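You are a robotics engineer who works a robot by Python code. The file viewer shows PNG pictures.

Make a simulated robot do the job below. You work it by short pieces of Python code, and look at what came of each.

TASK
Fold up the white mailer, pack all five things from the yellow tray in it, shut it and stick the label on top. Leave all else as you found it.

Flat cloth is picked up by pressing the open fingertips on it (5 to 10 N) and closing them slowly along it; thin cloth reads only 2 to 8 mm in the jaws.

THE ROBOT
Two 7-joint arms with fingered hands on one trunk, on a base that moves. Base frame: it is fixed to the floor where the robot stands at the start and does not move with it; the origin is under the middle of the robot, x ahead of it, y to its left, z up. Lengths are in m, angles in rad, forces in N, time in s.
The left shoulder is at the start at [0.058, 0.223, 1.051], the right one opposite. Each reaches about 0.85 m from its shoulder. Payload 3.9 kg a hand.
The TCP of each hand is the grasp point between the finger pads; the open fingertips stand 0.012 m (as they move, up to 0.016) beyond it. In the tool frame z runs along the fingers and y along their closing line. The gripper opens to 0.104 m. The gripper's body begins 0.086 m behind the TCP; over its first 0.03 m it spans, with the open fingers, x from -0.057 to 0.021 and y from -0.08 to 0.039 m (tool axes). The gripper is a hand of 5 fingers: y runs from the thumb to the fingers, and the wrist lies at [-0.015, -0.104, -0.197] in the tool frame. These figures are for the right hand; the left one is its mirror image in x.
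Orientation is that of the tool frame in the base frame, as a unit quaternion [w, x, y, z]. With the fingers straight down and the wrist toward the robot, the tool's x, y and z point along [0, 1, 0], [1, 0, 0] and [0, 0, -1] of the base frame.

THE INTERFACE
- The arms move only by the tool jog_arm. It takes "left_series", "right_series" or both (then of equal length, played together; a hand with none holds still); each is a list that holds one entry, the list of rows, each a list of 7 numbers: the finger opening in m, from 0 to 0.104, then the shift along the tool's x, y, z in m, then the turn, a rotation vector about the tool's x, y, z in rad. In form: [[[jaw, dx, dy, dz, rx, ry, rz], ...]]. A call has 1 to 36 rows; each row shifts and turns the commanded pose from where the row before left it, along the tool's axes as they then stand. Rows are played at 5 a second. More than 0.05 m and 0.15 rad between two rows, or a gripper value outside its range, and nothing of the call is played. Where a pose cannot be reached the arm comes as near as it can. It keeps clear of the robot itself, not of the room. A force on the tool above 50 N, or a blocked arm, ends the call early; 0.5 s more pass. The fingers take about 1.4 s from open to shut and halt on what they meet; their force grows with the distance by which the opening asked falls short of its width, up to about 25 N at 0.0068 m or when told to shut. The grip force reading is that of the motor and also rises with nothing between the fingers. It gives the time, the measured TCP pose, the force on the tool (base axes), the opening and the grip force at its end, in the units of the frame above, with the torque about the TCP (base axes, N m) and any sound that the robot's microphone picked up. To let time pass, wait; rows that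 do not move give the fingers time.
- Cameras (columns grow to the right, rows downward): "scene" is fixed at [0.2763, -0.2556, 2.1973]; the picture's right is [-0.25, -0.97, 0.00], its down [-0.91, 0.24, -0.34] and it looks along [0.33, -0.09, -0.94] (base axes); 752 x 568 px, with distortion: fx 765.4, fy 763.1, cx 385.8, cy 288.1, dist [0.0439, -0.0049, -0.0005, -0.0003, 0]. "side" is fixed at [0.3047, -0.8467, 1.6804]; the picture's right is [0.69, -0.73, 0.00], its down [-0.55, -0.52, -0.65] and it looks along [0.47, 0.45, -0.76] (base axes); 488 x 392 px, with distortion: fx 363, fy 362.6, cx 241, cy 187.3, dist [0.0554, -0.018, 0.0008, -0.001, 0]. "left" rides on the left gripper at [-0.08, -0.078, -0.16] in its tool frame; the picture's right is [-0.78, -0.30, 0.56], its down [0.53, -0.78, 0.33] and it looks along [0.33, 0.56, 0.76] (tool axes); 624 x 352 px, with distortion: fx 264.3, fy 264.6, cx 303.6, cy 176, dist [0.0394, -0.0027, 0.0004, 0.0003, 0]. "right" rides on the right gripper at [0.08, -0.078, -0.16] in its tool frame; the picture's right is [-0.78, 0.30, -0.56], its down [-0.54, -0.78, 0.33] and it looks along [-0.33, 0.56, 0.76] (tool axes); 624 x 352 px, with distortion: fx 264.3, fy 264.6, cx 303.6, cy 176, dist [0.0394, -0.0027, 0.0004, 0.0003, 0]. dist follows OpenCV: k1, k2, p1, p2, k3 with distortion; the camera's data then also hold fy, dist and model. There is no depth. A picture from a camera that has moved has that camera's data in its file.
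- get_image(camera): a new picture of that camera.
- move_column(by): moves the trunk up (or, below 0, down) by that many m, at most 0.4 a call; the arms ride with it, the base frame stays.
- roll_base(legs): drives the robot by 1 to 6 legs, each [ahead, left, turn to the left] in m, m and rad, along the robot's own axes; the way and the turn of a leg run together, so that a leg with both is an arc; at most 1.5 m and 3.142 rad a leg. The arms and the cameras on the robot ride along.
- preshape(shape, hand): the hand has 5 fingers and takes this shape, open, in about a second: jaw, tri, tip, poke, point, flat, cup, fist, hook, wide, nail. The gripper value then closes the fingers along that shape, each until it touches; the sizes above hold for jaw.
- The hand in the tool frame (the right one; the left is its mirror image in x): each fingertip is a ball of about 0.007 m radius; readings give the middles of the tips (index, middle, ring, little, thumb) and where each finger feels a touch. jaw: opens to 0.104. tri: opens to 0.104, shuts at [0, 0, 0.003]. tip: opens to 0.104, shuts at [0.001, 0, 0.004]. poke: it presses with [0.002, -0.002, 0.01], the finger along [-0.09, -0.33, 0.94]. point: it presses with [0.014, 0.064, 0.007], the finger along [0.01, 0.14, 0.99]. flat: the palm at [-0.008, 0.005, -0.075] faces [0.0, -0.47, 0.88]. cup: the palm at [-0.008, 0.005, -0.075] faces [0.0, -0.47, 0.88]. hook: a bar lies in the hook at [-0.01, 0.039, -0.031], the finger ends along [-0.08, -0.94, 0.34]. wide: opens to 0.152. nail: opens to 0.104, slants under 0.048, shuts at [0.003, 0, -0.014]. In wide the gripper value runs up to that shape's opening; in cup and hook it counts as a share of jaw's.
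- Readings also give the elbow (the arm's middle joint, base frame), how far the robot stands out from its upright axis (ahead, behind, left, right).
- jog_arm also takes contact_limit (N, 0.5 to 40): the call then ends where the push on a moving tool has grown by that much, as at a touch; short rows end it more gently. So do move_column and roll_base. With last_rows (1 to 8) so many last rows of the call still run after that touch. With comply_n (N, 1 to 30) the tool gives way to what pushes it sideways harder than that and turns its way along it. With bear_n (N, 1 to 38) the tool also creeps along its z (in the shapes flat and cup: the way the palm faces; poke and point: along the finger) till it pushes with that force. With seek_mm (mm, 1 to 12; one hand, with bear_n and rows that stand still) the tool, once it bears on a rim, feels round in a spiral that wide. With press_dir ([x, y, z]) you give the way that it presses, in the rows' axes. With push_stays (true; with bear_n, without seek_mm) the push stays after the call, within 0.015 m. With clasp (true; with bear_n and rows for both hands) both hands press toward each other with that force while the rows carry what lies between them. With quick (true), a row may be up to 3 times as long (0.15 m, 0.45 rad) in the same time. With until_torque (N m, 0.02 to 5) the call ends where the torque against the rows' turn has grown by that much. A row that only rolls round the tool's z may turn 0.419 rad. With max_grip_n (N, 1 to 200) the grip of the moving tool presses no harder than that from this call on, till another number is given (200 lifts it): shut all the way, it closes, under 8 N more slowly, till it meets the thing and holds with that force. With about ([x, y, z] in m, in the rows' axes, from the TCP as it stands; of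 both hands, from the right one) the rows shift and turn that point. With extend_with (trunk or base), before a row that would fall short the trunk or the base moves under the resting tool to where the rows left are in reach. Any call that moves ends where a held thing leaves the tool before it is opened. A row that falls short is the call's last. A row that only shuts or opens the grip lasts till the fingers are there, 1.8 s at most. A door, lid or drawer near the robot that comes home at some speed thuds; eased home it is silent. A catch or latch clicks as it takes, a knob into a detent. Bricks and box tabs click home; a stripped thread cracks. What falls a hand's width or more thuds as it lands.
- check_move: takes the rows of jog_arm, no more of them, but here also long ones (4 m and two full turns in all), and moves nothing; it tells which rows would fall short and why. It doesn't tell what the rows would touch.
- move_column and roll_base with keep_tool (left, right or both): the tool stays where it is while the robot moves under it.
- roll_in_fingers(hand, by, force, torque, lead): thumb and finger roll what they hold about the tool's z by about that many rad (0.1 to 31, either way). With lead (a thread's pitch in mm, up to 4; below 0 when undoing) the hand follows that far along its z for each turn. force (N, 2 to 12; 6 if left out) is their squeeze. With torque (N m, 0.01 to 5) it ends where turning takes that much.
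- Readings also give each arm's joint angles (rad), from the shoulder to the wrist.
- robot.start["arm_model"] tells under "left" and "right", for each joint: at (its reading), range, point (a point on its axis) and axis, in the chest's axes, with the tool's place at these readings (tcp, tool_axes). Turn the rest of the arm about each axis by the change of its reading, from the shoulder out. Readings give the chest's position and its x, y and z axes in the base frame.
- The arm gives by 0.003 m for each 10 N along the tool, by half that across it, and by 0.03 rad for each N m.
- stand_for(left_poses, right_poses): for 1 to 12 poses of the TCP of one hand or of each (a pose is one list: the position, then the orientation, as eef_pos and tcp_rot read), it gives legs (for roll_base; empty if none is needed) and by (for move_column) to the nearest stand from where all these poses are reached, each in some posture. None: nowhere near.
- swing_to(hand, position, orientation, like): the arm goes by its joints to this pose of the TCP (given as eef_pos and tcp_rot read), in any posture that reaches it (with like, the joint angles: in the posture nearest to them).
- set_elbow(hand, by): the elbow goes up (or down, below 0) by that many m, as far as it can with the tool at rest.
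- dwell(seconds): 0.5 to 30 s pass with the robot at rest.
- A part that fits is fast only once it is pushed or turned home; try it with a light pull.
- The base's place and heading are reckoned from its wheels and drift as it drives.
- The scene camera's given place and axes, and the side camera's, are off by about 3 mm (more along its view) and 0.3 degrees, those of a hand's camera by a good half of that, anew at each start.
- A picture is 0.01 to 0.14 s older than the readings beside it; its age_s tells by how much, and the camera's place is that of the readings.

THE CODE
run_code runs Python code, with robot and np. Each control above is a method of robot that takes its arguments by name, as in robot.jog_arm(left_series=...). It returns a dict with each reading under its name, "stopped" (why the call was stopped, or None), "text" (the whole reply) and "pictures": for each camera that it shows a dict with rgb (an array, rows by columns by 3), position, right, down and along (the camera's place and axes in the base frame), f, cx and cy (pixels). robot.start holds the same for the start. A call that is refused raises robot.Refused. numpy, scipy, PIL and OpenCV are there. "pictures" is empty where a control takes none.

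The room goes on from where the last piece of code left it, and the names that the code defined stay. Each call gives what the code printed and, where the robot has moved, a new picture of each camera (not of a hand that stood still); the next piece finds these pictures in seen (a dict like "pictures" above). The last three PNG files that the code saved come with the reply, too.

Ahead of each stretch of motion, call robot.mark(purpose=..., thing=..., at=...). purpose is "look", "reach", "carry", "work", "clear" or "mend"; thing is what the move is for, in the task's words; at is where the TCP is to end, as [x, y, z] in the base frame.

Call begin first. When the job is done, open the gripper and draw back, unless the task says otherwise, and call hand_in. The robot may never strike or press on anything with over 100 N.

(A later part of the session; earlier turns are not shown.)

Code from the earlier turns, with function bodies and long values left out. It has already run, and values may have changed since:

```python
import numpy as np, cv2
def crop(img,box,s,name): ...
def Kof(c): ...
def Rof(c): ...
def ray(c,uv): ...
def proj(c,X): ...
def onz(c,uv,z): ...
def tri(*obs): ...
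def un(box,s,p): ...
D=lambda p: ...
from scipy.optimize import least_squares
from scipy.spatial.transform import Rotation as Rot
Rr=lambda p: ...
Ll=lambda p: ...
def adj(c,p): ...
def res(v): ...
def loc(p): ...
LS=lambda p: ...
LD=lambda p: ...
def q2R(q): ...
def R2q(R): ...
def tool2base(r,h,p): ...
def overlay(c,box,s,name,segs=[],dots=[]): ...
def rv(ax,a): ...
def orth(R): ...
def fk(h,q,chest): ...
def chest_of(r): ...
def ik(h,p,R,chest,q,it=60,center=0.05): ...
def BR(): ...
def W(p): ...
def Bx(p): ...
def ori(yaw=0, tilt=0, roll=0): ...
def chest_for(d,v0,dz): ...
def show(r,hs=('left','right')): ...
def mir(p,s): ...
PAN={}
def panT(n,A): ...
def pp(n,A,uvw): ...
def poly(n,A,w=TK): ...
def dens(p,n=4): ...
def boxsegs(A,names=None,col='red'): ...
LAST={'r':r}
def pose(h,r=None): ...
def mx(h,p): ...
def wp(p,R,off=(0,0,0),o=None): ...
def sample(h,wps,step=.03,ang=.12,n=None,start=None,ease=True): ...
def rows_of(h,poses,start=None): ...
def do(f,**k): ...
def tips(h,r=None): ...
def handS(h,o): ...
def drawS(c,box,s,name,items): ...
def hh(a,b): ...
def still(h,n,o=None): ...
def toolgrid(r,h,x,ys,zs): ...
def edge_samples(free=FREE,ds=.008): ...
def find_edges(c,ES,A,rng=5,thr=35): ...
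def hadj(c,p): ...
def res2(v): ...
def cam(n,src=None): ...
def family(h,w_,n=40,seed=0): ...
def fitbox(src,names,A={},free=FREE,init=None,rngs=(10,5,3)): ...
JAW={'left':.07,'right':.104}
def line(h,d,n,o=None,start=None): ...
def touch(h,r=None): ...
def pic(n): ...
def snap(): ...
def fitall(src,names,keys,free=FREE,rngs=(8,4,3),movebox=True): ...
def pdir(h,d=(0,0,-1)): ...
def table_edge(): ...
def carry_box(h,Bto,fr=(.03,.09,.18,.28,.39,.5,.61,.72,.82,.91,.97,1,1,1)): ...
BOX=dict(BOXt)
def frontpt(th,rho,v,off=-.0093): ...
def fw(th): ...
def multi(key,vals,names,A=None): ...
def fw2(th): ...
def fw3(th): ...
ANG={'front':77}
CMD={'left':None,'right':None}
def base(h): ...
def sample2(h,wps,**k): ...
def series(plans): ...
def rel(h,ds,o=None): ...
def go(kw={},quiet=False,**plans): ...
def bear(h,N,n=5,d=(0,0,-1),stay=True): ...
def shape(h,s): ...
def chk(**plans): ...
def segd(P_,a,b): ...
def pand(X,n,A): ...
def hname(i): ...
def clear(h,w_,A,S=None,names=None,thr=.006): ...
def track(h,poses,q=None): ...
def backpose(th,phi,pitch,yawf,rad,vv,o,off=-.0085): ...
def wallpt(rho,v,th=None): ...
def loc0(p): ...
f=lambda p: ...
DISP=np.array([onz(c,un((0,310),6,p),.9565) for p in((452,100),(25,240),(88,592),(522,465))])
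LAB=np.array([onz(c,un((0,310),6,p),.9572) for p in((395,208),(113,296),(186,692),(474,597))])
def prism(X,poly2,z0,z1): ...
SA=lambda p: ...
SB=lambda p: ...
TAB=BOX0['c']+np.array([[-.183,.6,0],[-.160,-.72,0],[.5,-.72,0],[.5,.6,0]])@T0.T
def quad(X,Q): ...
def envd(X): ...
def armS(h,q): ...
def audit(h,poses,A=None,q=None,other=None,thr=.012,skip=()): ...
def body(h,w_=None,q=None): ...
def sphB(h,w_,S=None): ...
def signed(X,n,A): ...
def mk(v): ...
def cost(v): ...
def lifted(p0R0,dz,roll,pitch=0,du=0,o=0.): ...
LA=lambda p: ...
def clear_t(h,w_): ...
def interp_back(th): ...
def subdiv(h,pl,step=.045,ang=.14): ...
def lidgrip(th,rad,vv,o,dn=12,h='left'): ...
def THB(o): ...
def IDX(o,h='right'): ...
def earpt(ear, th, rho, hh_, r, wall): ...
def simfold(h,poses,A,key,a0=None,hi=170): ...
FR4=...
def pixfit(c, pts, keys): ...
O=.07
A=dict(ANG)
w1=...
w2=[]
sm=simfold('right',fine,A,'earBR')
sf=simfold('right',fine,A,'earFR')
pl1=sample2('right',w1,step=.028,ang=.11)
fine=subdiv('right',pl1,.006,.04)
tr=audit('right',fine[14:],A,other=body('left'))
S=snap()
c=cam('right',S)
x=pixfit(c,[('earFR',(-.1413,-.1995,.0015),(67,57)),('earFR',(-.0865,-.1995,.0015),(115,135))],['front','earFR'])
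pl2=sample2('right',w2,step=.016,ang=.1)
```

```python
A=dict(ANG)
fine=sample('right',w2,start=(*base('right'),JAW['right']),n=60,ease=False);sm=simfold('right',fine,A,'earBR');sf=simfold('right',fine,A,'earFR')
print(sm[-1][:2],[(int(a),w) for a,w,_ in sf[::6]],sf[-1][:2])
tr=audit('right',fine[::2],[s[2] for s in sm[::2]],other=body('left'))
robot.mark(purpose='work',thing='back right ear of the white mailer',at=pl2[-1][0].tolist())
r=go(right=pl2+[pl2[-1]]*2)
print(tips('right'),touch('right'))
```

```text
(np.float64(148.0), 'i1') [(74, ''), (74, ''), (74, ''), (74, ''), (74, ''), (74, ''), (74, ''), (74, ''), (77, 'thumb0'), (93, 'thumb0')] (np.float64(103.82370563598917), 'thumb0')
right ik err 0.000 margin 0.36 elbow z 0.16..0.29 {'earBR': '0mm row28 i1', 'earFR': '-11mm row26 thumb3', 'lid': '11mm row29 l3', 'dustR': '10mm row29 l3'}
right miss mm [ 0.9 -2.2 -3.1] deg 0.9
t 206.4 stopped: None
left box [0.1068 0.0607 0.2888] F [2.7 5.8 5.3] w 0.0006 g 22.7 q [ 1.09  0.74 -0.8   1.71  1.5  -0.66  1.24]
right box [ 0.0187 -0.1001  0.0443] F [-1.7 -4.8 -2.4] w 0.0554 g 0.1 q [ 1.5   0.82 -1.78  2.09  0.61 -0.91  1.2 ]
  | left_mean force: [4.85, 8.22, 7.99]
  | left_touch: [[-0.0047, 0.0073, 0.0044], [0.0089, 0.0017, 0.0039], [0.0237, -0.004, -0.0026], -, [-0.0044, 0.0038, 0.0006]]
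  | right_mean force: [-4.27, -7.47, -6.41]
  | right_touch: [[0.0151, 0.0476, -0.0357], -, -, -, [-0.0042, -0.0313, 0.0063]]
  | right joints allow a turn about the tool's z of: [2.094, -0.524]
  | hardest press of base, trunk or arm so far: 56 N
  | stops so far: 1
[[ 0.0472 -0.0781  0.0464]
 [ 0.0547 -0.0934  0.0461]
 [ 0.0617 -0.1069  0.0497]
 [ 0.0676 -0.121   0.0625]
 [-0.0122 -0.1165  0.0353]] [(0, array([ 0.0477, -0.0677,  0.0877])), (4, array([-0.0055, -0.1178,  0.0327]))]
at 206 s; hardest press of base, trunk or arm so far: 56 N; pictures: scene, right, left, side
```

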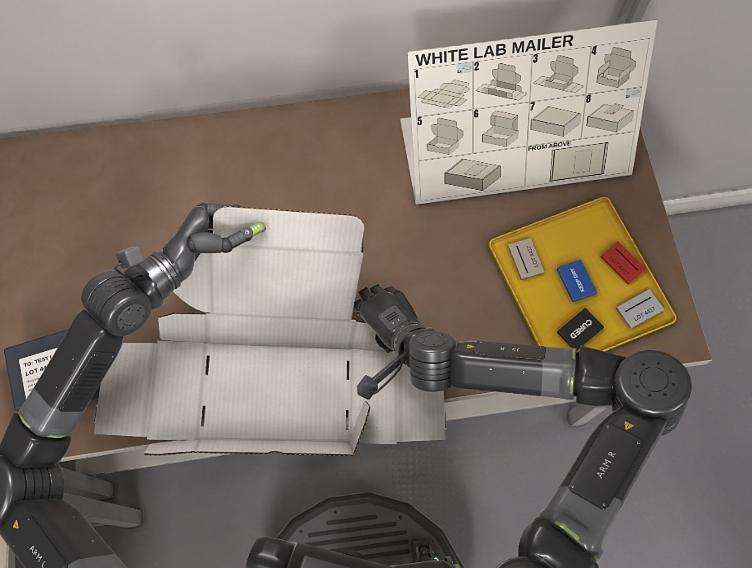

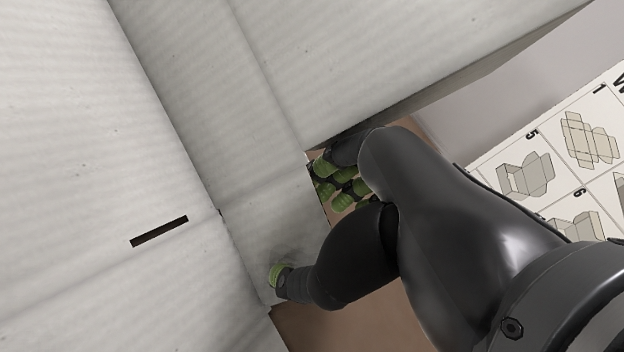

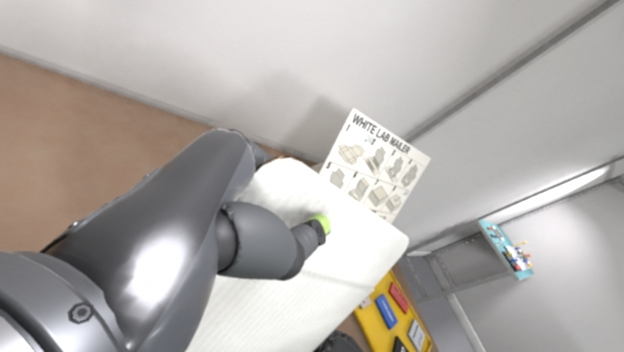

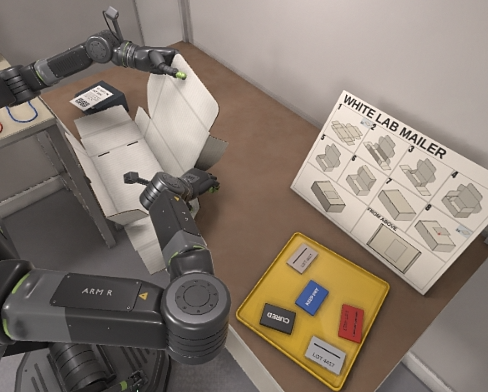

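```python
S=snap()
crop(S['scene']['rgb'],(0,170,520,480),2.3,'a.png')
crop(S['side']['rgb'],(40,30,280,300),4,'b.png')
crop(S['right']['rgb'],(100,0,624,352),2,'c.png')
print(LAST['r']['text'])
```

```text
clock: 206.4
left_eef_pos: [0.776, -0.2015, 1.1687]
left_tcp_rot: [0.397, 0.57, 0.527, -0.49]
left_contact_force: [3.7, 5.2, 5.3]
left_mean force: [4.85, 8.22, 7.99]
left_wrist_torque: [0.14, -0.13, -0.04]
left_gripper_width: 0.0006
left_gripper_force: 22.7
left_shape: jaw
left_fingertips: [[-0.0035, 0.0104, 0.0046], [0.01, 0.0054, 0.0043], [0.0261, 0.0008, -0.0023], [0.0416, 0.0013, -0.0124], [-0.0071, 0.0005, -0.001]]
left_touch: [[-0.0047, 0.0073, 0.0044], [0.0089, 0.0017, 0.0039], [0.0237, -0.004, -0.0026], -, [-0.0044, 0.0038, 0.0006]]
left_joint angles: [1.091, 0.74, -0.803, 1.71, 1.504, -0.656, 1.243]
left_elbow: [0.5094, 0.2069, 1.0847]
right_eef_pos: [0.6613, -0.3445, 0.9242]
right_tcp_rot: [0.047, 0.584, 0.807, 0.072]
right_contact_force: [-2.5, -4.4, -2.4]
right_mean force: [-4.27, -7.47, -6.41]
right_wrist_torque: [0.09, 0.03, -0.12]
right_gripper_width: 0.0554
right_gripper_force: 0.1
right_shape: jaw
right_fingertips: [[0.0059, 0.0353, 0.0041], [-0.0112, 0.0346, 0.0041], [-0.0263, 0.035, 0.0004], [-0.0415, 0.0358, -0.0126], [0.0001, -0.0361, 0.0029]]
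right_touch: [[0.0151, 0.0476, -0.0357], -, -, -, [-0.0042, -0.0313, 0.0063]]
right_joint angles: [1.504, 0.819, -1.775, 2.094, 0.613, -0.913, 1.196]
right_elbow: [0.4012, -0.6647, 1.1658]
right joints allow a turn about the tool's z of: [2.094, -0.524]
trunk travel left (down, up): [-0.305, 0.087]
robot x, y, heading: [0.2104, -0.1907, -0.136]
stands out: [0.612, 0.363, 0.514, 0.517]
chest position: [0.1881, -0.1852, 1.1926]
chest axes: [[0.9907, -0.1334, -0.0287], [0.1334, 0.9911, -0.0004], [0.0285, -0.0035, 0.9996]]
hardest press of base, trunk or arm so far: 56 N
stops so far: 1
at 207 s; hardest press of base, trunk or arm so far: 56 N; pictures: a.png, b.png, c.png
```

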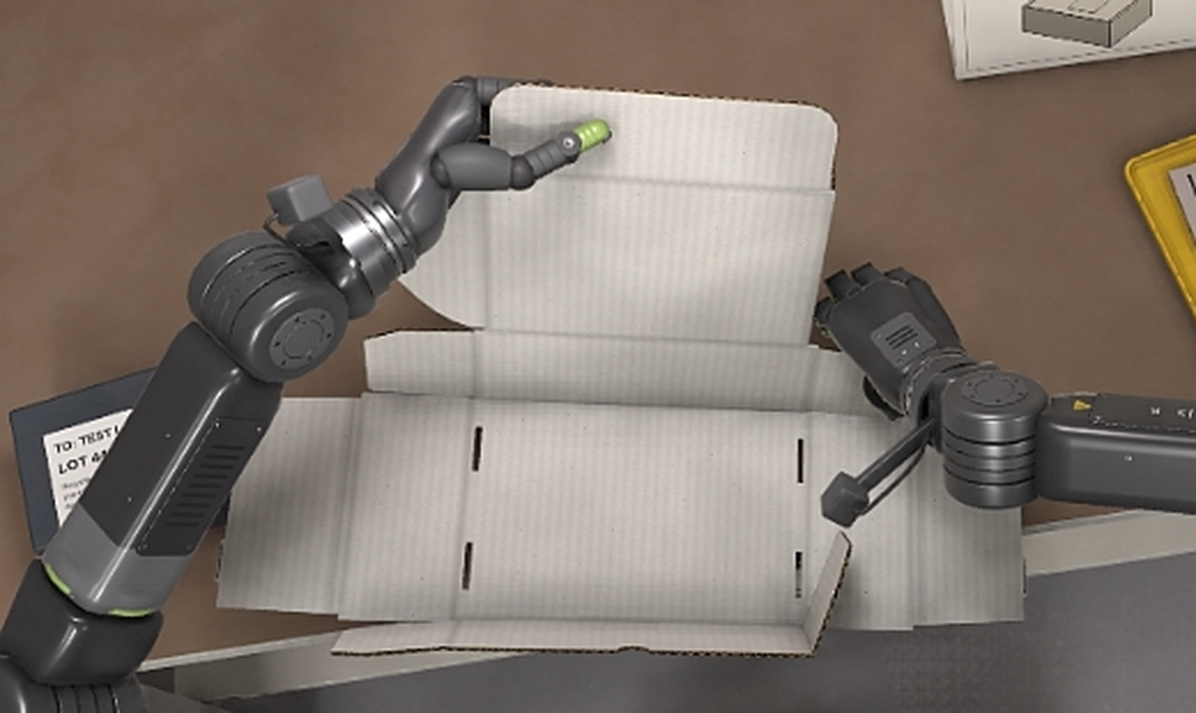

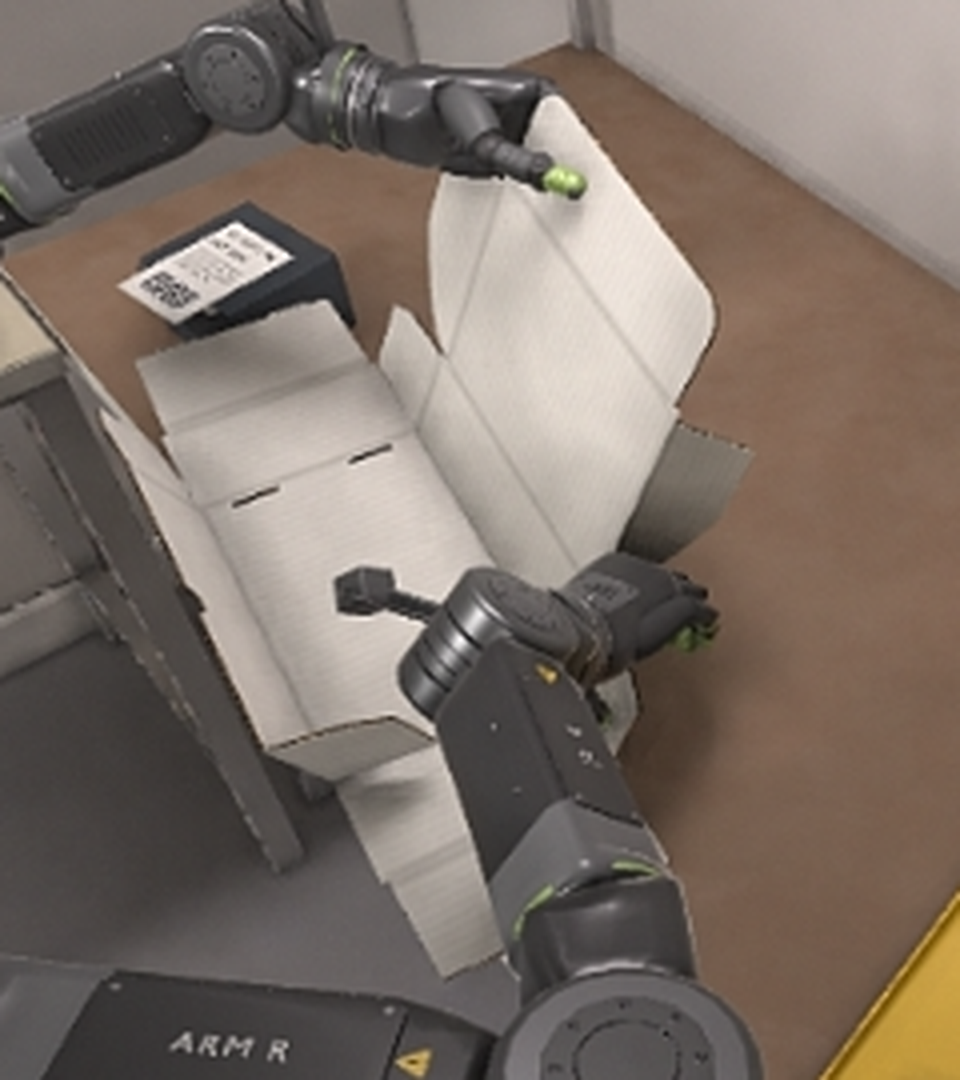

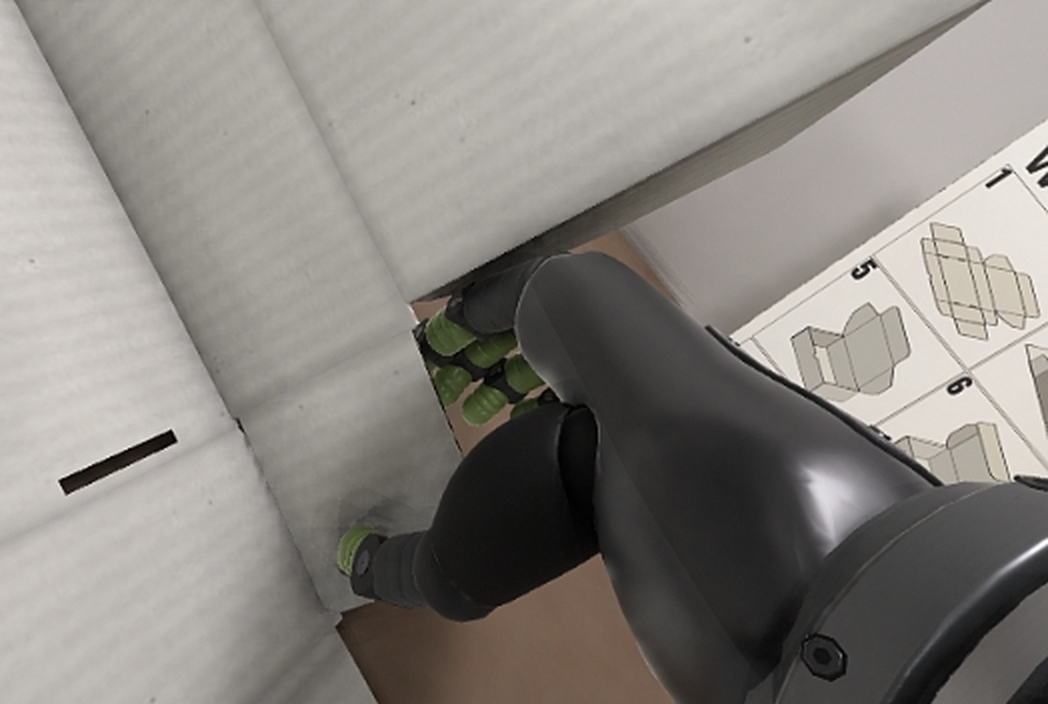

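```python
cs,cd,cr=cam('scene',S),cam('side',S),cam('right',S)
ua=lambda x,y:np.array([x/2.3-.28,170+y/2.3-.28]);ub=lambda x,y:np.array([40+x/4-.375,30+y/4-.375]);uc=lambda x,y:np.array([100+x/2-.25,y/2-.25])
obs=[(cs,'base',(.058,.119,.003),ua(479,427)),(cs,'base',(.028,.119,.003),ua(476,470)),(cs,'base',(-.028,.119,.003),ua(469,543)),(cs,'base',(-.058,.119,.003),ua(466,589)),
(cs,'base',(.058,-.119,.003),ua(800,439)),(cs,'base',(.028,-.119,.003),ua(800,483)),(cs,'base',(-.028,-.119,.003),ua(799,552)),(cs,'base',(-.058,-.119,.003),ua(798,597)),
(cd,'base',(.058,.119,.003),ub(392,447)),(cd,'base',(.028,.119,.003),ub(348,462)),(cd,'base',(-.028,.119,.003),ub(279,489)),(cd,'base',(-.058,.119,.003),ub(232,505)),
(cr,'base',(.058,-.119,.003),uc(175,437)),(cr,'base',(.028,-.119,.003),uc(62,488)),
(cs,'inL',(-.076,.2865,.003),ua(218,606)),(cd,'inL',(-.076,.2865,.003),ub(137,360)),(cd,'inL',(.076,.2865,.003),ub(328,299)),
(cs,'inR',(-.076,-.2865,.003),ua(1024,620)),(cd,'inR',(-.076,-.2865,.003),ub(445,978)),
(cs,'outR',(-.083,-.204,.003),ua(914,629)),(cs,'outL',(-.083,.204,.003),ua(337,618)),(cd,'outR',(-.083,-.204,.003),ub(382,882)),
(cs,'tuck',(.319,-.11,.003),ua(830,190)),(cd,'lid',(.319,-.115,.003),ub(679,410)),(cs,'lid',(.16,-.115,.003),ua(810,343)),(cd,'lid',(.16,.115,.003),ub(445,355)),(cs,'lid',(.16,.115,.003),ua(485,328)),
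(cr,'lid',(.16,-.115,.003),uc(411,303)),(cr,'back',(.083,-.1225,.003),uc(237,420)),(cr,'earBR',(.0865,-.1995,.003),uc(343,610)),
(cs,'earBL',(.1418,.1995,.003),ua(365,339)),(cd,'earBL',(.1418,.1995,.003),ub(398,306)),
(cs,'front',(-.1595,-.1225,.0015),ua(813,655)),(cd,'front',(-.1595,-.1225,.0015),ub(272,748)),(cs,'earFR',(-.1413,-.1995,.0015),ua(849,540)),(cd,'earFR',(-.1413,-.1995,.0015),ub(437,738)),
(cs,'earFL',(-.1413,.1995,.0015),ua(332,652)),(cd,'earFL',(-.1413,.1995,.0015),ub(102,413)),
(cd,'dustR',(.2883,-.1835,.0015),ub(754,452)),(cs,'tuck',(.391,-.09,.0015),ua(812,103)),(cs,'tuck',(.391,.09,.0015),ua(518,84))]
keys=['back','lid','tuck','front','earFR','earFL','earBL','earBR','outL','outR','dustR']
def fit6(obs,keys,x0=None,a0=None):
    a0=np.array([ANG.get(k,0) for k in keys],float) if a0 is None else np.array(a0,float)
    def f(x):
        A=dict(ANG);A.update(zip(keys,x[6:]));R=Rot.from_euler('ZYX',x[3:6]).as_matrix()
        return np.r_[np.concatenate([proj(c,[x[:3]+R@pp(n,A,q)])[0]-px for c,n,q,px in obs]),(x[6:]-a0)/60]
    s=least_squares(f,np.r_[x0 if x0 is not None else np.r_[BOX['c'],BOX['yaw'],0,0],a0],loss='soft_l1',x_scale=[.001]*3+[.005]*3+[1]*len(keys))
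    print('c',np.round(s.x[:3],4),'in old box',np.round(Bx(s.x[:3]),4),'ypr',np.round(np.degrees(s.x[3:6]),1),dict(zip(keys,np.round(s.x[6:],1).tolist())),'res med %.2f max %.1f'%(np.median(abs(s.fun)),abs(s.fun).max()))
    return s.x
x=fit6(obs,keys,a0=[60,0,0,67,75,0,0,0,0,0,-90])
print('table edge',np.round(Bx(TAB),3));print('disp',np.round(Bx(DISP),3))
overlay(cs,(0,290,200,480),4,'a.png',[DISP[[0,1,2,3,0]],LAB[[0,1,2,3,0]]])
overlay(cd,(50,60,160,140),8,'b.png',[DISP[[0,1,2,3,0]],LAB[[0,1,2,3,0]]])
```

```text
c [ 0.5948 -0.158   0.9087] in old box [-0.0793  0.072   0.0288] ypr [-14.8  -2.3   9.2] {'back': 64.2, 'lid': 0.7, 'tuck': -1.7, 'front': 73.9, 'earFR': 70.2, 'earFL': -8.5, 'earBL': -1.7, 'earBR': 0.4, 'outL': -1.7, 'outR': 6.3, 'dustR': -82.2} res med 0.53 max 7.9
table edge [[-0.169  0.634  0.001]
 [-0.076 -0.683  0.001]
 [ 0.583 -0.648  0.001]
 [ 0.513  0.67   0.001]]
disp [[ 0.05   0.399  0.077]
 [ 0.019  0.512  0.077]
 [-0.082  0.486  0.077]
 [-0.056  0.374  0.077]]
at 207 s; hardest press of base, trunk or arm so far: 56 N; pictures: a.png, b.png
```

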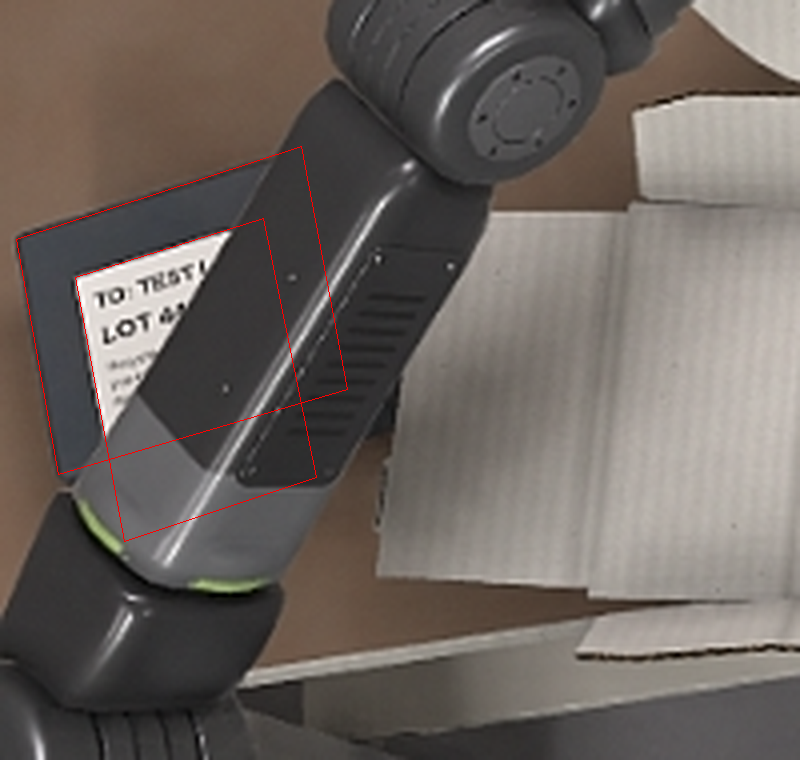

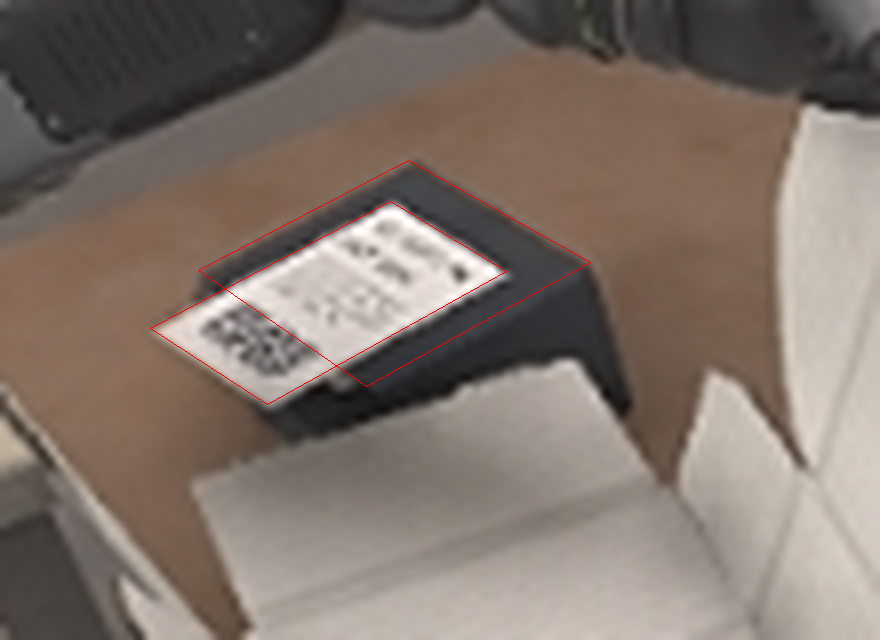

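```python
F0=dict(c=BOX['c'].copy(),yaw=BOX['yaw'])
Rb=Rot.from_euler('ZYX',x[3:6]).as_matrix();cb=x[:3];Ax=dict(ANG);Ax.update(zip(keys,x[6:]))
pL,RL=pose('left')
Rt,tt=panT('tuck',Ax)
loc=Rt.T@(Rb.T@(pL-cb)-tt);print('pinch in tuck coords',loc)
nout=-Rb@Rt[:,2];print('misalign deg',np.degrees(np.arccos(nout@RL[:,1])))
ax=np.cross(RL[:,1],nout);Ral=rv(ax/np.linalg.norm(ax),np.arcsin(np.linalg.norm(ax)))@RL
print('tool axes in tuck frame',np.round((Rb@Rt).T@Ral,2))
# target box pose
tn=-0.105;e0=W([-.124,0,0]);nt=np.array([np.cos(tn),np.sin(tn),0]);tt_=np.array([-np.sin(tn),np.cos(tn),0])
cT=e0+.08*nt-.005*tt_;yT=np.radians(-15.5);RT=rv([0,0,1],yT)
print('target c',cT,Bx(cT))
def carryL(cT,RT,dz,k=1.):
    Q=RT@Rb.T;return (cT+[0,0,dz]+Q@(pL-cb),Q@Ral,0.)
tgL=carryL(cT,RT,.012)
print(Bx(pL),Bx(tgL[0]),np.degrees(Rot.from_matrix(tgL[1]@RL.T).as_rotvec()@BR()))
CMD['left']=None;CMD['right']=None
pR,RR=pose('right')
plL=rel('left',[(0,0,0)]*1)+sample2('left',[tgL],n=11)
plR=sample2('right',[(pR+BR()@[.004,-.07,.004],RR,.07),(pR+BR()@[.012,-.165,.012],BR()@ori(40,10),.08)],n=12)
tr=audit('left',plL,None,other=body('right'));tr=audit('right',plR,None,other=body('left'))
chk(left=plL,right=plR)
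```

```text
pinch in tuck coords [0.3546 0.0446 0.0054]
misalign deg 20.70177727054679
tool axes in tuck frame [[-1.    0.   -0.02]
 [ 0.02  0.   -1.  ]
 [-0.   -1.    0.  ]]
target c [ 0.6172 -0.2344  0.8799] [-0.0438  0.0006  0.    ]
[0.1068 0.0607 0.2888] [0.1563 0.0262 0.2603] [-9.8775 23.4321 -5.0466]
left ik err 0.000 margin 0.80 elbow z 0.17..0.19 {}
right ik err 0.000 margin 0.41 elbow z 0.23..0.26 {}
every row is in reach
at 207 s; hardest press of base, trunk or arm so far: 56 N; pictures: scene, side
```

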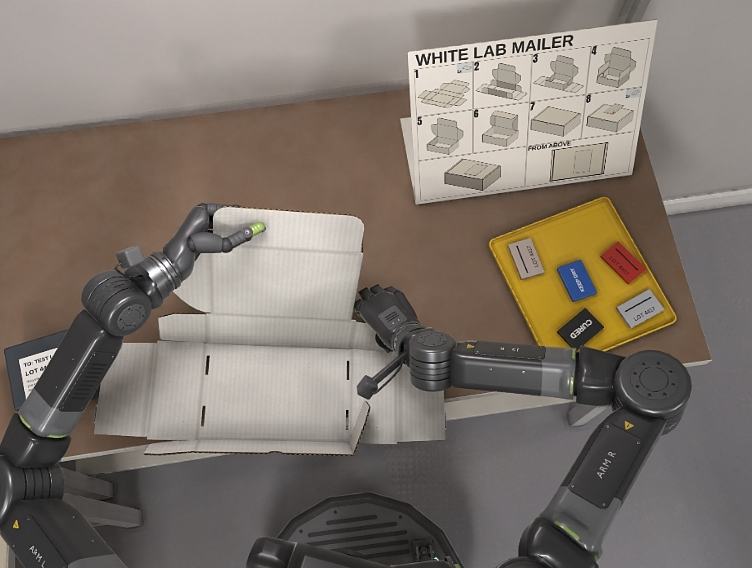

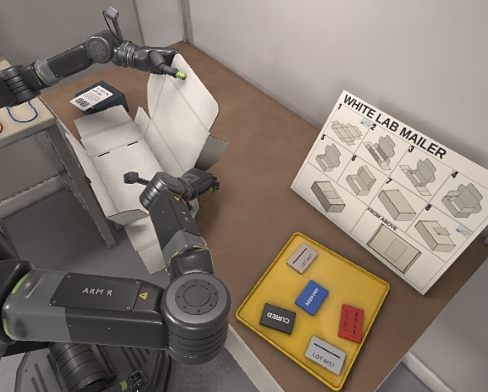

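```python
robot.mark(purpose='mend',thing='white mailer, dragged toward the table edge',at=tgL[0].tolist())
r=go(left=plL+[plL[-1]]*2,right=plR)
print(tips('right'),touch('right'))
```

```text
left miss mm [-1.8 -1.5 -3.4] deg 0.5
right miss mm [ 3.6  0.5 -0.1] deg 0.4
t 210.5 stopped: None
left box [0.1546 0.0247 0.2569] F [ 0.6 -0.5 -1.1] w 0.0001 g 21.6 q [ 1.15  0.52 -0.8   1.34  1.77 -0.87  1.25]
right box [ 0.0344 -0.2646  0.0562] F [-0.1 -0.5 -0.4] w 0.0796 g 0.1 q [ 1.76  1.24 -2.01  1.94  1.44 -0.46  0.09]
  | left_mean force: [0.07, 0.17, -0.96]
  | left_touch: [[-0.015, 0.0029, 0.0037], [0.0094, 0.0005, 0.004], [0.0257, -0.0018, -0.0008], -, [-0.0101, -0.0008, 0.0015]]
  | right_mean force: [0.09, -0.28, -0.04]
  | left joints allow a turn about the tool's z of: [1.745, -1.222]
  | right joints allow a turn about the tool's z of: [0.0, 0.0]
  | hardest press of base, trunk or arm so far: 56 N
  | stops so far: 1
[[ 0.0666 -0.2293  0.0605]
 [ 0.077  -0.2419  0.0609]
 [ 0.0877 -0.2565  0.065 ]
 [ 0.0939 -0.2688  0.078 ]
 [-0.0012 -0.2948  0.0447]] None
at 211 s; hardest press of base, trunk or arm so far: 56 N; pictures: scene, right, left, side
```

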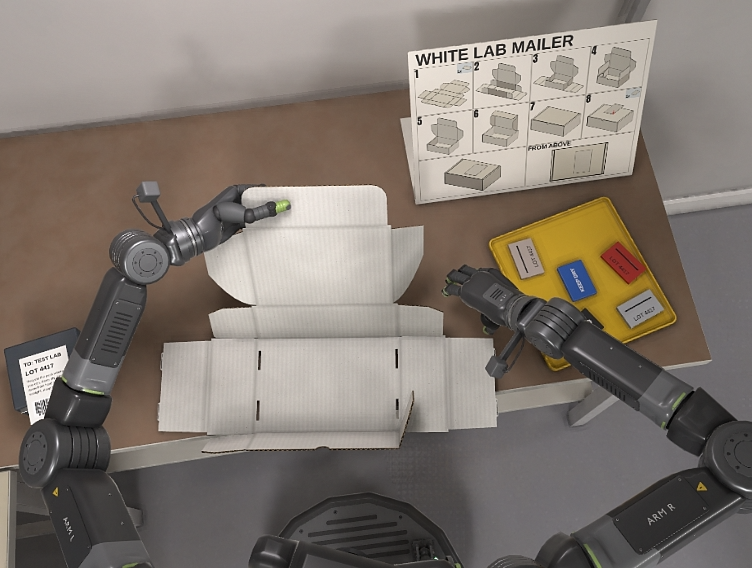

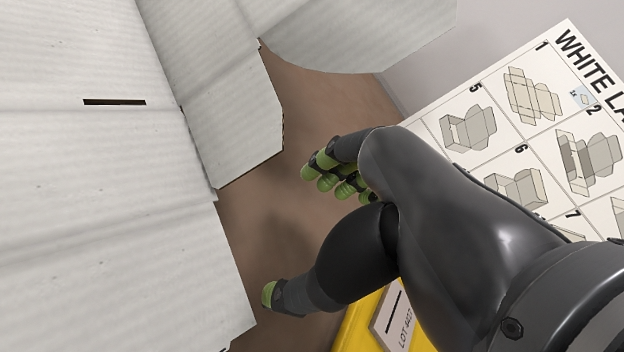

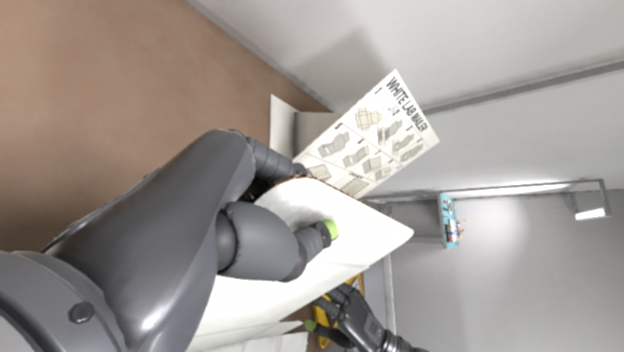

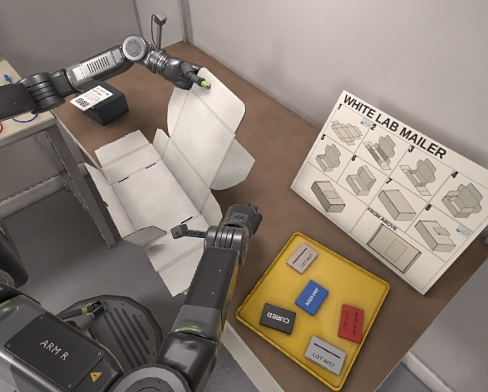

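```python
S=snap()
crop(S['scene']['rgb'],(140,170,520,470),3,'a.png')
crop(S['side']['rgb'],(70,50,280,310),4,'b.png')
```

```text
at 211 s; hardest press of base, trunk or arm so far: 56 N; pictures: a.png, b.png
```

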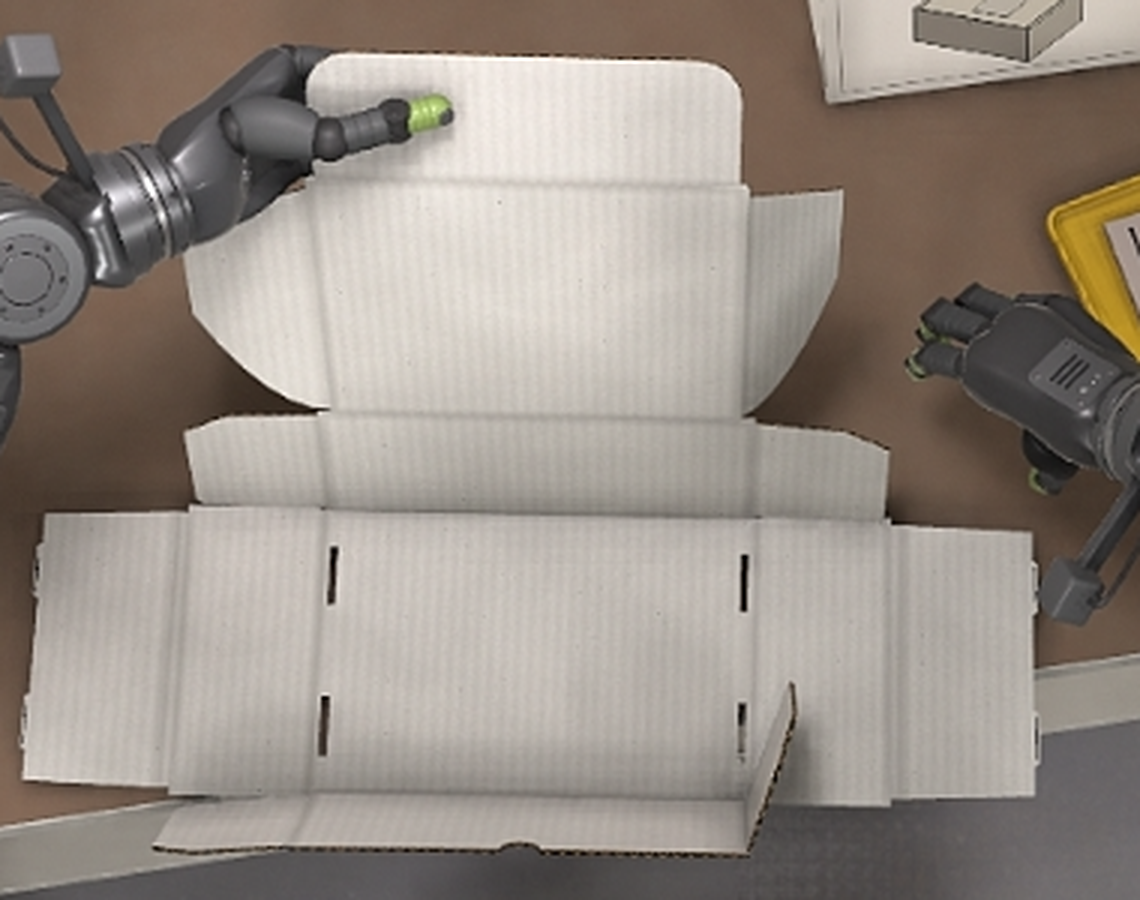

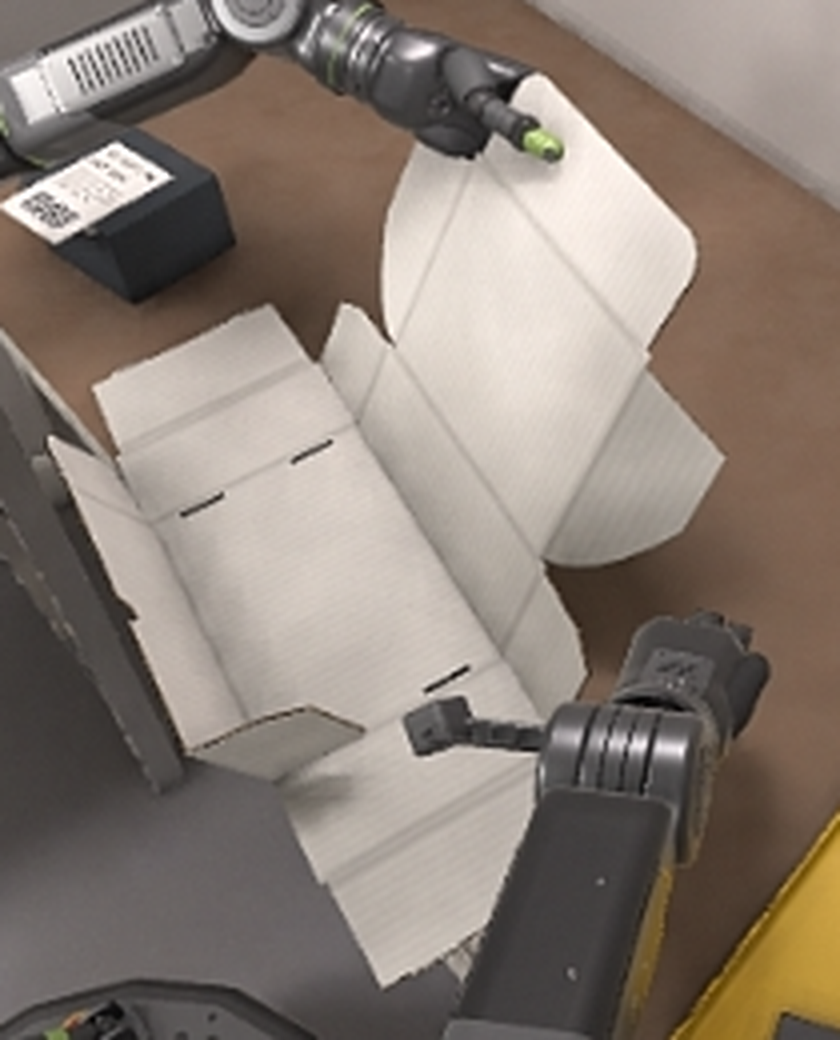

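```python
cs,cd,cr=cam('scene',S),cam('side',S),cam('right',S)
U=lambda x0,y0,s:(lambda x,y:np.array([x0+(x+.5)/s-.5,y0+(y+.5)/s-.5]))
ua=U(140,170,3);ub=U(70,50,4);uc=U(0,0,1)
obs=[(cs,'base',(.06,.119,.003),ua(334,546)),(cs,'base',(.0265,.119,.003),ua(331,604)),(cs,'base',(-.0265,.119,.003),ua(326,696)),(cs,'base',(-.06,.119,.003),ua(322,755)),
(cs,'base',(.06,-.119,.003),ua(745,555)),(cs,'base',(.0265,-.119,.003),ua(744,612)),(cs,'base',(-.0265,-.119,.003),ua(742,702)),(cs,'base',(-.06,-.119,.003),ua(741,762)),
(cd,'base',(.06,.119,.003),ub(333,442)),(cd,'base',(.0265,.119,.003),ub(291,461)),(cd,'base',(-.0265,.119,.003),ub(224,495)),(cd,'base',(-.06,.119,.003),ub(181,515)),
(cd,'base',(.06,-.119,.003),ub(470,667)),(cd,'base',(.0265,-.119,.003),ub(424,690)),
(cr,'base',(.06,-.119,.003),uc(146,102)),(cr,'base',(.0265,-.119,.003),uc(83,102)),
(cs,'inL',(-.076,.2865,.003),ua(23,779)),(cs,'inL',(.076,.2865,.003),ua(45,514)),(cd,'inL',(-.076,.2865,.003),ub(93,388)),(cd,'inL',(.076,.2865,.003),ub(272,303)),
(cs,'inR',(-.076,-.2865,.003),ua(1034,795)),(cs,'inR',(.076,-.2865,.003),ua(1033,533)),(cd,'inR',(-.076,-.2865,.003),ub(384,988)),(cr,'inR',(.076,-.2865,.003),uc(256,323)),
(cs,'lid',(.319,-.115,.003),ua(748,185)),(cd,'lid',(.319,-.115,.003),ub(650,354)),(cs,'lid',(.16,-.115,.003),ua(745,416)),(cd,'lid',(.16,-.115,.003),ub(542,558)),(cs,'lid',(.16,.115,.003),ua(330,410)),
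(cr,'earBR',(.0865,-.1995,.003),uc(218,188)),(cr,'earBR',(.1418,-.1995,.003),uc(283,149)),(cs,'earBR',(.1418,-.1995,.003),ua(889,450)),
(cs,'earBL',(.1418,.1995,.003),ua(184,433)),(cd,'earBL',(.1418,.1995,.003),ub(342,303)),
(cs,'front',(-.1595,-.1225,.0015),ua(750,854)),(cd,'front',(-.1595,-.1225,.0015),ub(188,753)),(cs,'earFR',(-.1413,-.1995,.0015),ua(792,684)),(cd,'earFR',(-.1413,-.1995,.0015),ub(365,731)),
(cs,'earFL',(-.1413,.1995,.0015),ua(153,847)),(cd,'earFL',(-.1413,.1995,.0015),ub(48,437)),
(cd,'dustR',(.2883,-.1835,.003),ub(725,459)),(cs,'dustR',(.2883,-.1835,.003),ua(843,189)),(cs,'tuck',(.391,-.09,.003),ua(703,61)),(cs,'tuck',(.391,.09,.003),ua(345,56))]
x=fit6(obs,keys,x0=np.r_[cT,yT,0,0],a0=[64,0,0,70,72,-8,0,0,0,0,-30])
print('dist from table edge',(x[:3]-e0)@nt,(x[:3]-e0)@tt_)
```

```text
c [ 0.5912 -0.2296  0.8877] in old box [-0.0703  0.0008  0.0078] ypr [-15.3  -9.    1.1] {'back': 54.0, 'lid': -4.3, 'tuck': -3.0, 'front': 72.4, 'earFR': 73.7, 'earFL': -8.6, 'earBL': -1.0, 'earBR': -19.7, 'outL': 0.4, 'outR': 5.1, 'dustR': -40.6} res med 0.63 max 26.0
dist from table edge 0.053611923587775195 -0.002920693993223518
at 211 s; hardest press of base, trunk or arm so far: 56 N; pictures: none, as the robot has not moved
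```

```python
def resid(obs,keys,x,thr=2.5):
    A=dict(ANG);A.update(zip(keys,x[6:]));R=Rot.from_euler('ZYX',x[3:6]).as_matrix();bad=[]
    for i,(c,n,q,px) in enumerate(obs):
        e=proj(c,[x[:3]+R@pp(n,A,q)])[0]-px
        if np.linalg.norm(e)>thr: print(i,n,q,np.round(px),np.round(e,1));bad.append(i)
    return bad
bad=resid(obs,keys,x)
obs2=[o for o in obs if o[0] is not cr]
x=fit6(obs2,keys,x0=x[:6],a0=[60,0,0,70,72,-8,0,0,0,0,-30]);resid(obs,keys,x)
Rb=Rot.from_euler('ZYX',x[3:6]).as_matrix();cb=x[:3]
print('back crease mid',cb+Rb@[.083,0,0],'target',cT+RT@[.083,0,0])
print('pinch',pose('left')[0])
```

```text
14 base (0.06, -0.119, 0.003) [146. 102.] [-16.7  -1.4]
15 base (0.0265, -0.119, 0.003) [ 83. 102.] [-15.   -1.6]
21 inR (0.076, -0.2865, 0.003) [484. 347.] [ 0.3 -3.2]
23 inR (0.076, -0.2865, 0.003) [256. 323.] [-26.  -7.]
30 earBR (0.1418, -0.1995, 0.003) [283. 149.] [-9.8  7.1]
31 earBR (0.1418, -0.1995, 0.003) [436. 320.] [ -2.7 -12.7]
34 front (-0.1595, -0.1225, 0.0015) [390. 454.] [ 0.7 -4. ]
35 front (-0.1595, -0.1225, 0.0015) [117. 238.] [ 2.9 -0.3]
36 earFR (-0.1413, -0.1995, 0.0015) [404. 398.] [0.5 5.3]
37 earFR (-0.1413, -0.1995, 0.0015) [161. 232.] [-9.4 -5.8]
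c [ 0.5896 -0.228   0.8884] in old box [-0.0722  0.0022  0.0085] ypr [-15.6  -8.3   1. ] {'back': 51.4, 'lid': -0.7, 'tuck': -3.2, 'front': 72.0, 'earFR': 72.6, 'earFL': -8.4, 'earBL': 0.7, 'earBR': 3.4, 'outL': -0.2, 'outR': 1.0, 'dustR': -40.6} res med 0.19 max 10.8
14 base (0.06, -0.119, 0.003) [146. 102.] [-21.  -3.]
15 base (0.0265, -0.119, 0.003) [ 83. 102.] [-20.8  -4. ]
23 inR (0.076, -0.2865, 0.003) [256. 323.] [-36.3  -3.7]
29 earBR (0.0865, -0.1995, 0.003) [218. 188.] [-30.   1.]
30 earBR (0.1418, -0.1995, 0.003) [283. 149.] [-29.    4.1]
34 front (-0.1595, -0.1225, 0.0015) [390. 454.] [-0.5 -2.5]
36 earFR (-0.1413, -0.1995, 0.0015) [404. 398.] [0.4 7. ]
37 earFR (-0.1413, -0.1995, 0.0015) [161. 232.] [-10.8  -5.7]
back crease mid [ 0.6687 -0.25    0.9004] target [ 0.6972 -0.2566  0.8799]
pinch [ 0.8168 -0.2453  1.1368]
at 211 s; hardest press of base, trunk or arm so far: 56 N; pictures: none, as the robot has not moved
```

```python
CMD['left']=None
pL,RL=pose('left')
plL=sample2('left',[(pL+[.022,-.003,-.002],RL,0.),(pL+[.036,-.005,-.017],RL,0.)],n=7)
r=go(left=plL+[plL[-1]]*3)
```

```text
left miss mm [2.  0.9 0.7] deg 0.2
t 213.4 stopped: None
left box [0.1929 0.0269 0.2406] F [ 0.3  0.2 -1.5] w 0.0001 g 21.8 q [ 1.18  0.41 -0.77  1.1   1.81 -0.91  1.07]
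right box [ 0.0344 -0.2649  0.0562] F [-0.8  0.7  0.2] w 0.0796 g 0.0 q [ 1.76  1.24 -2.01  1.94  1.44 -0.46  0.09]
  | left_mean force: [0.02, 0.0, -1.11]
  | left_touch: [[-0.0046, 0.0053, 0.005], [0.0095, 0.0006, 0.0042], [0.025, -0.0026, -0.0012], -, [-0.0054, 0.0018, 0.0006]]
  | right_mean force: [-0.11, 0.03, -0.28]
  | left joints allow a turn about the tool's z of: [1.396, -0.873]
  | hardest press of base, trunk or arm so far: 56 N
  | stops so far: 1
at 213 s; hardest press of base, trunk or arm so far: 56 N; pictures: scene, left, side
```

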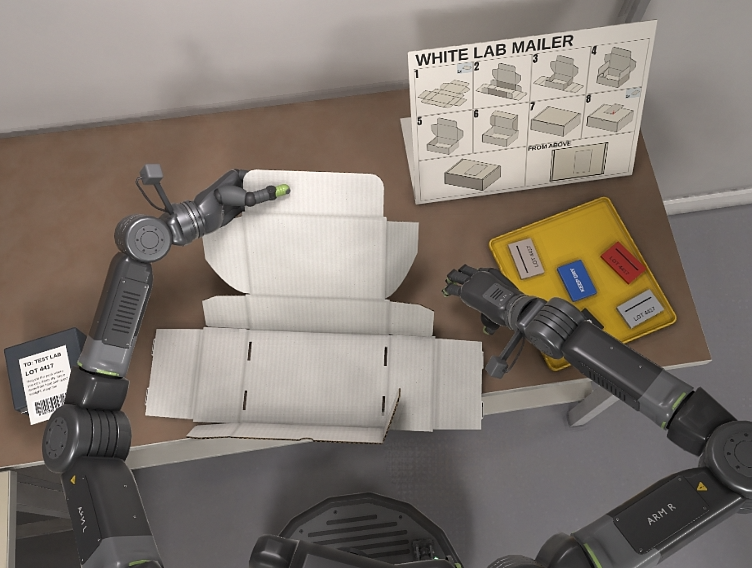

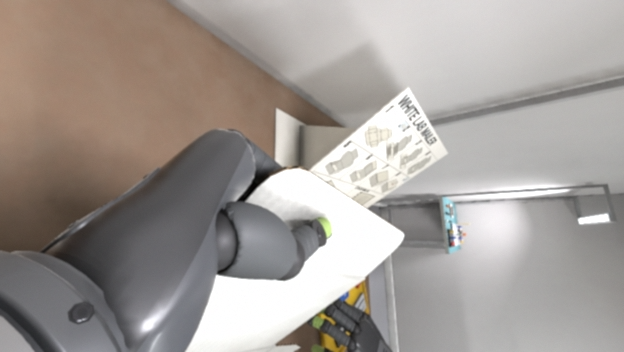

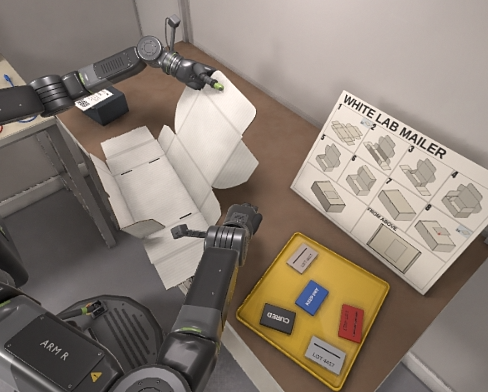

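```python
S=snap()
cs,cd,cr=cam('scene',S),cam('side',S),cam('right',S)
crop(S['scene']['rgb'],(130,160,510,460),3,'a.png')
crop(S['side']['rgb'],(70,50,280,310),4,'b.png')
crop(S['right']['rgb'],(0,0,624,352),1.8,'c.png')
```

```text
at 213 s; hardest press of base, trunk or arm so far: 56 N; pictures: a.png, b.png, c.png
```

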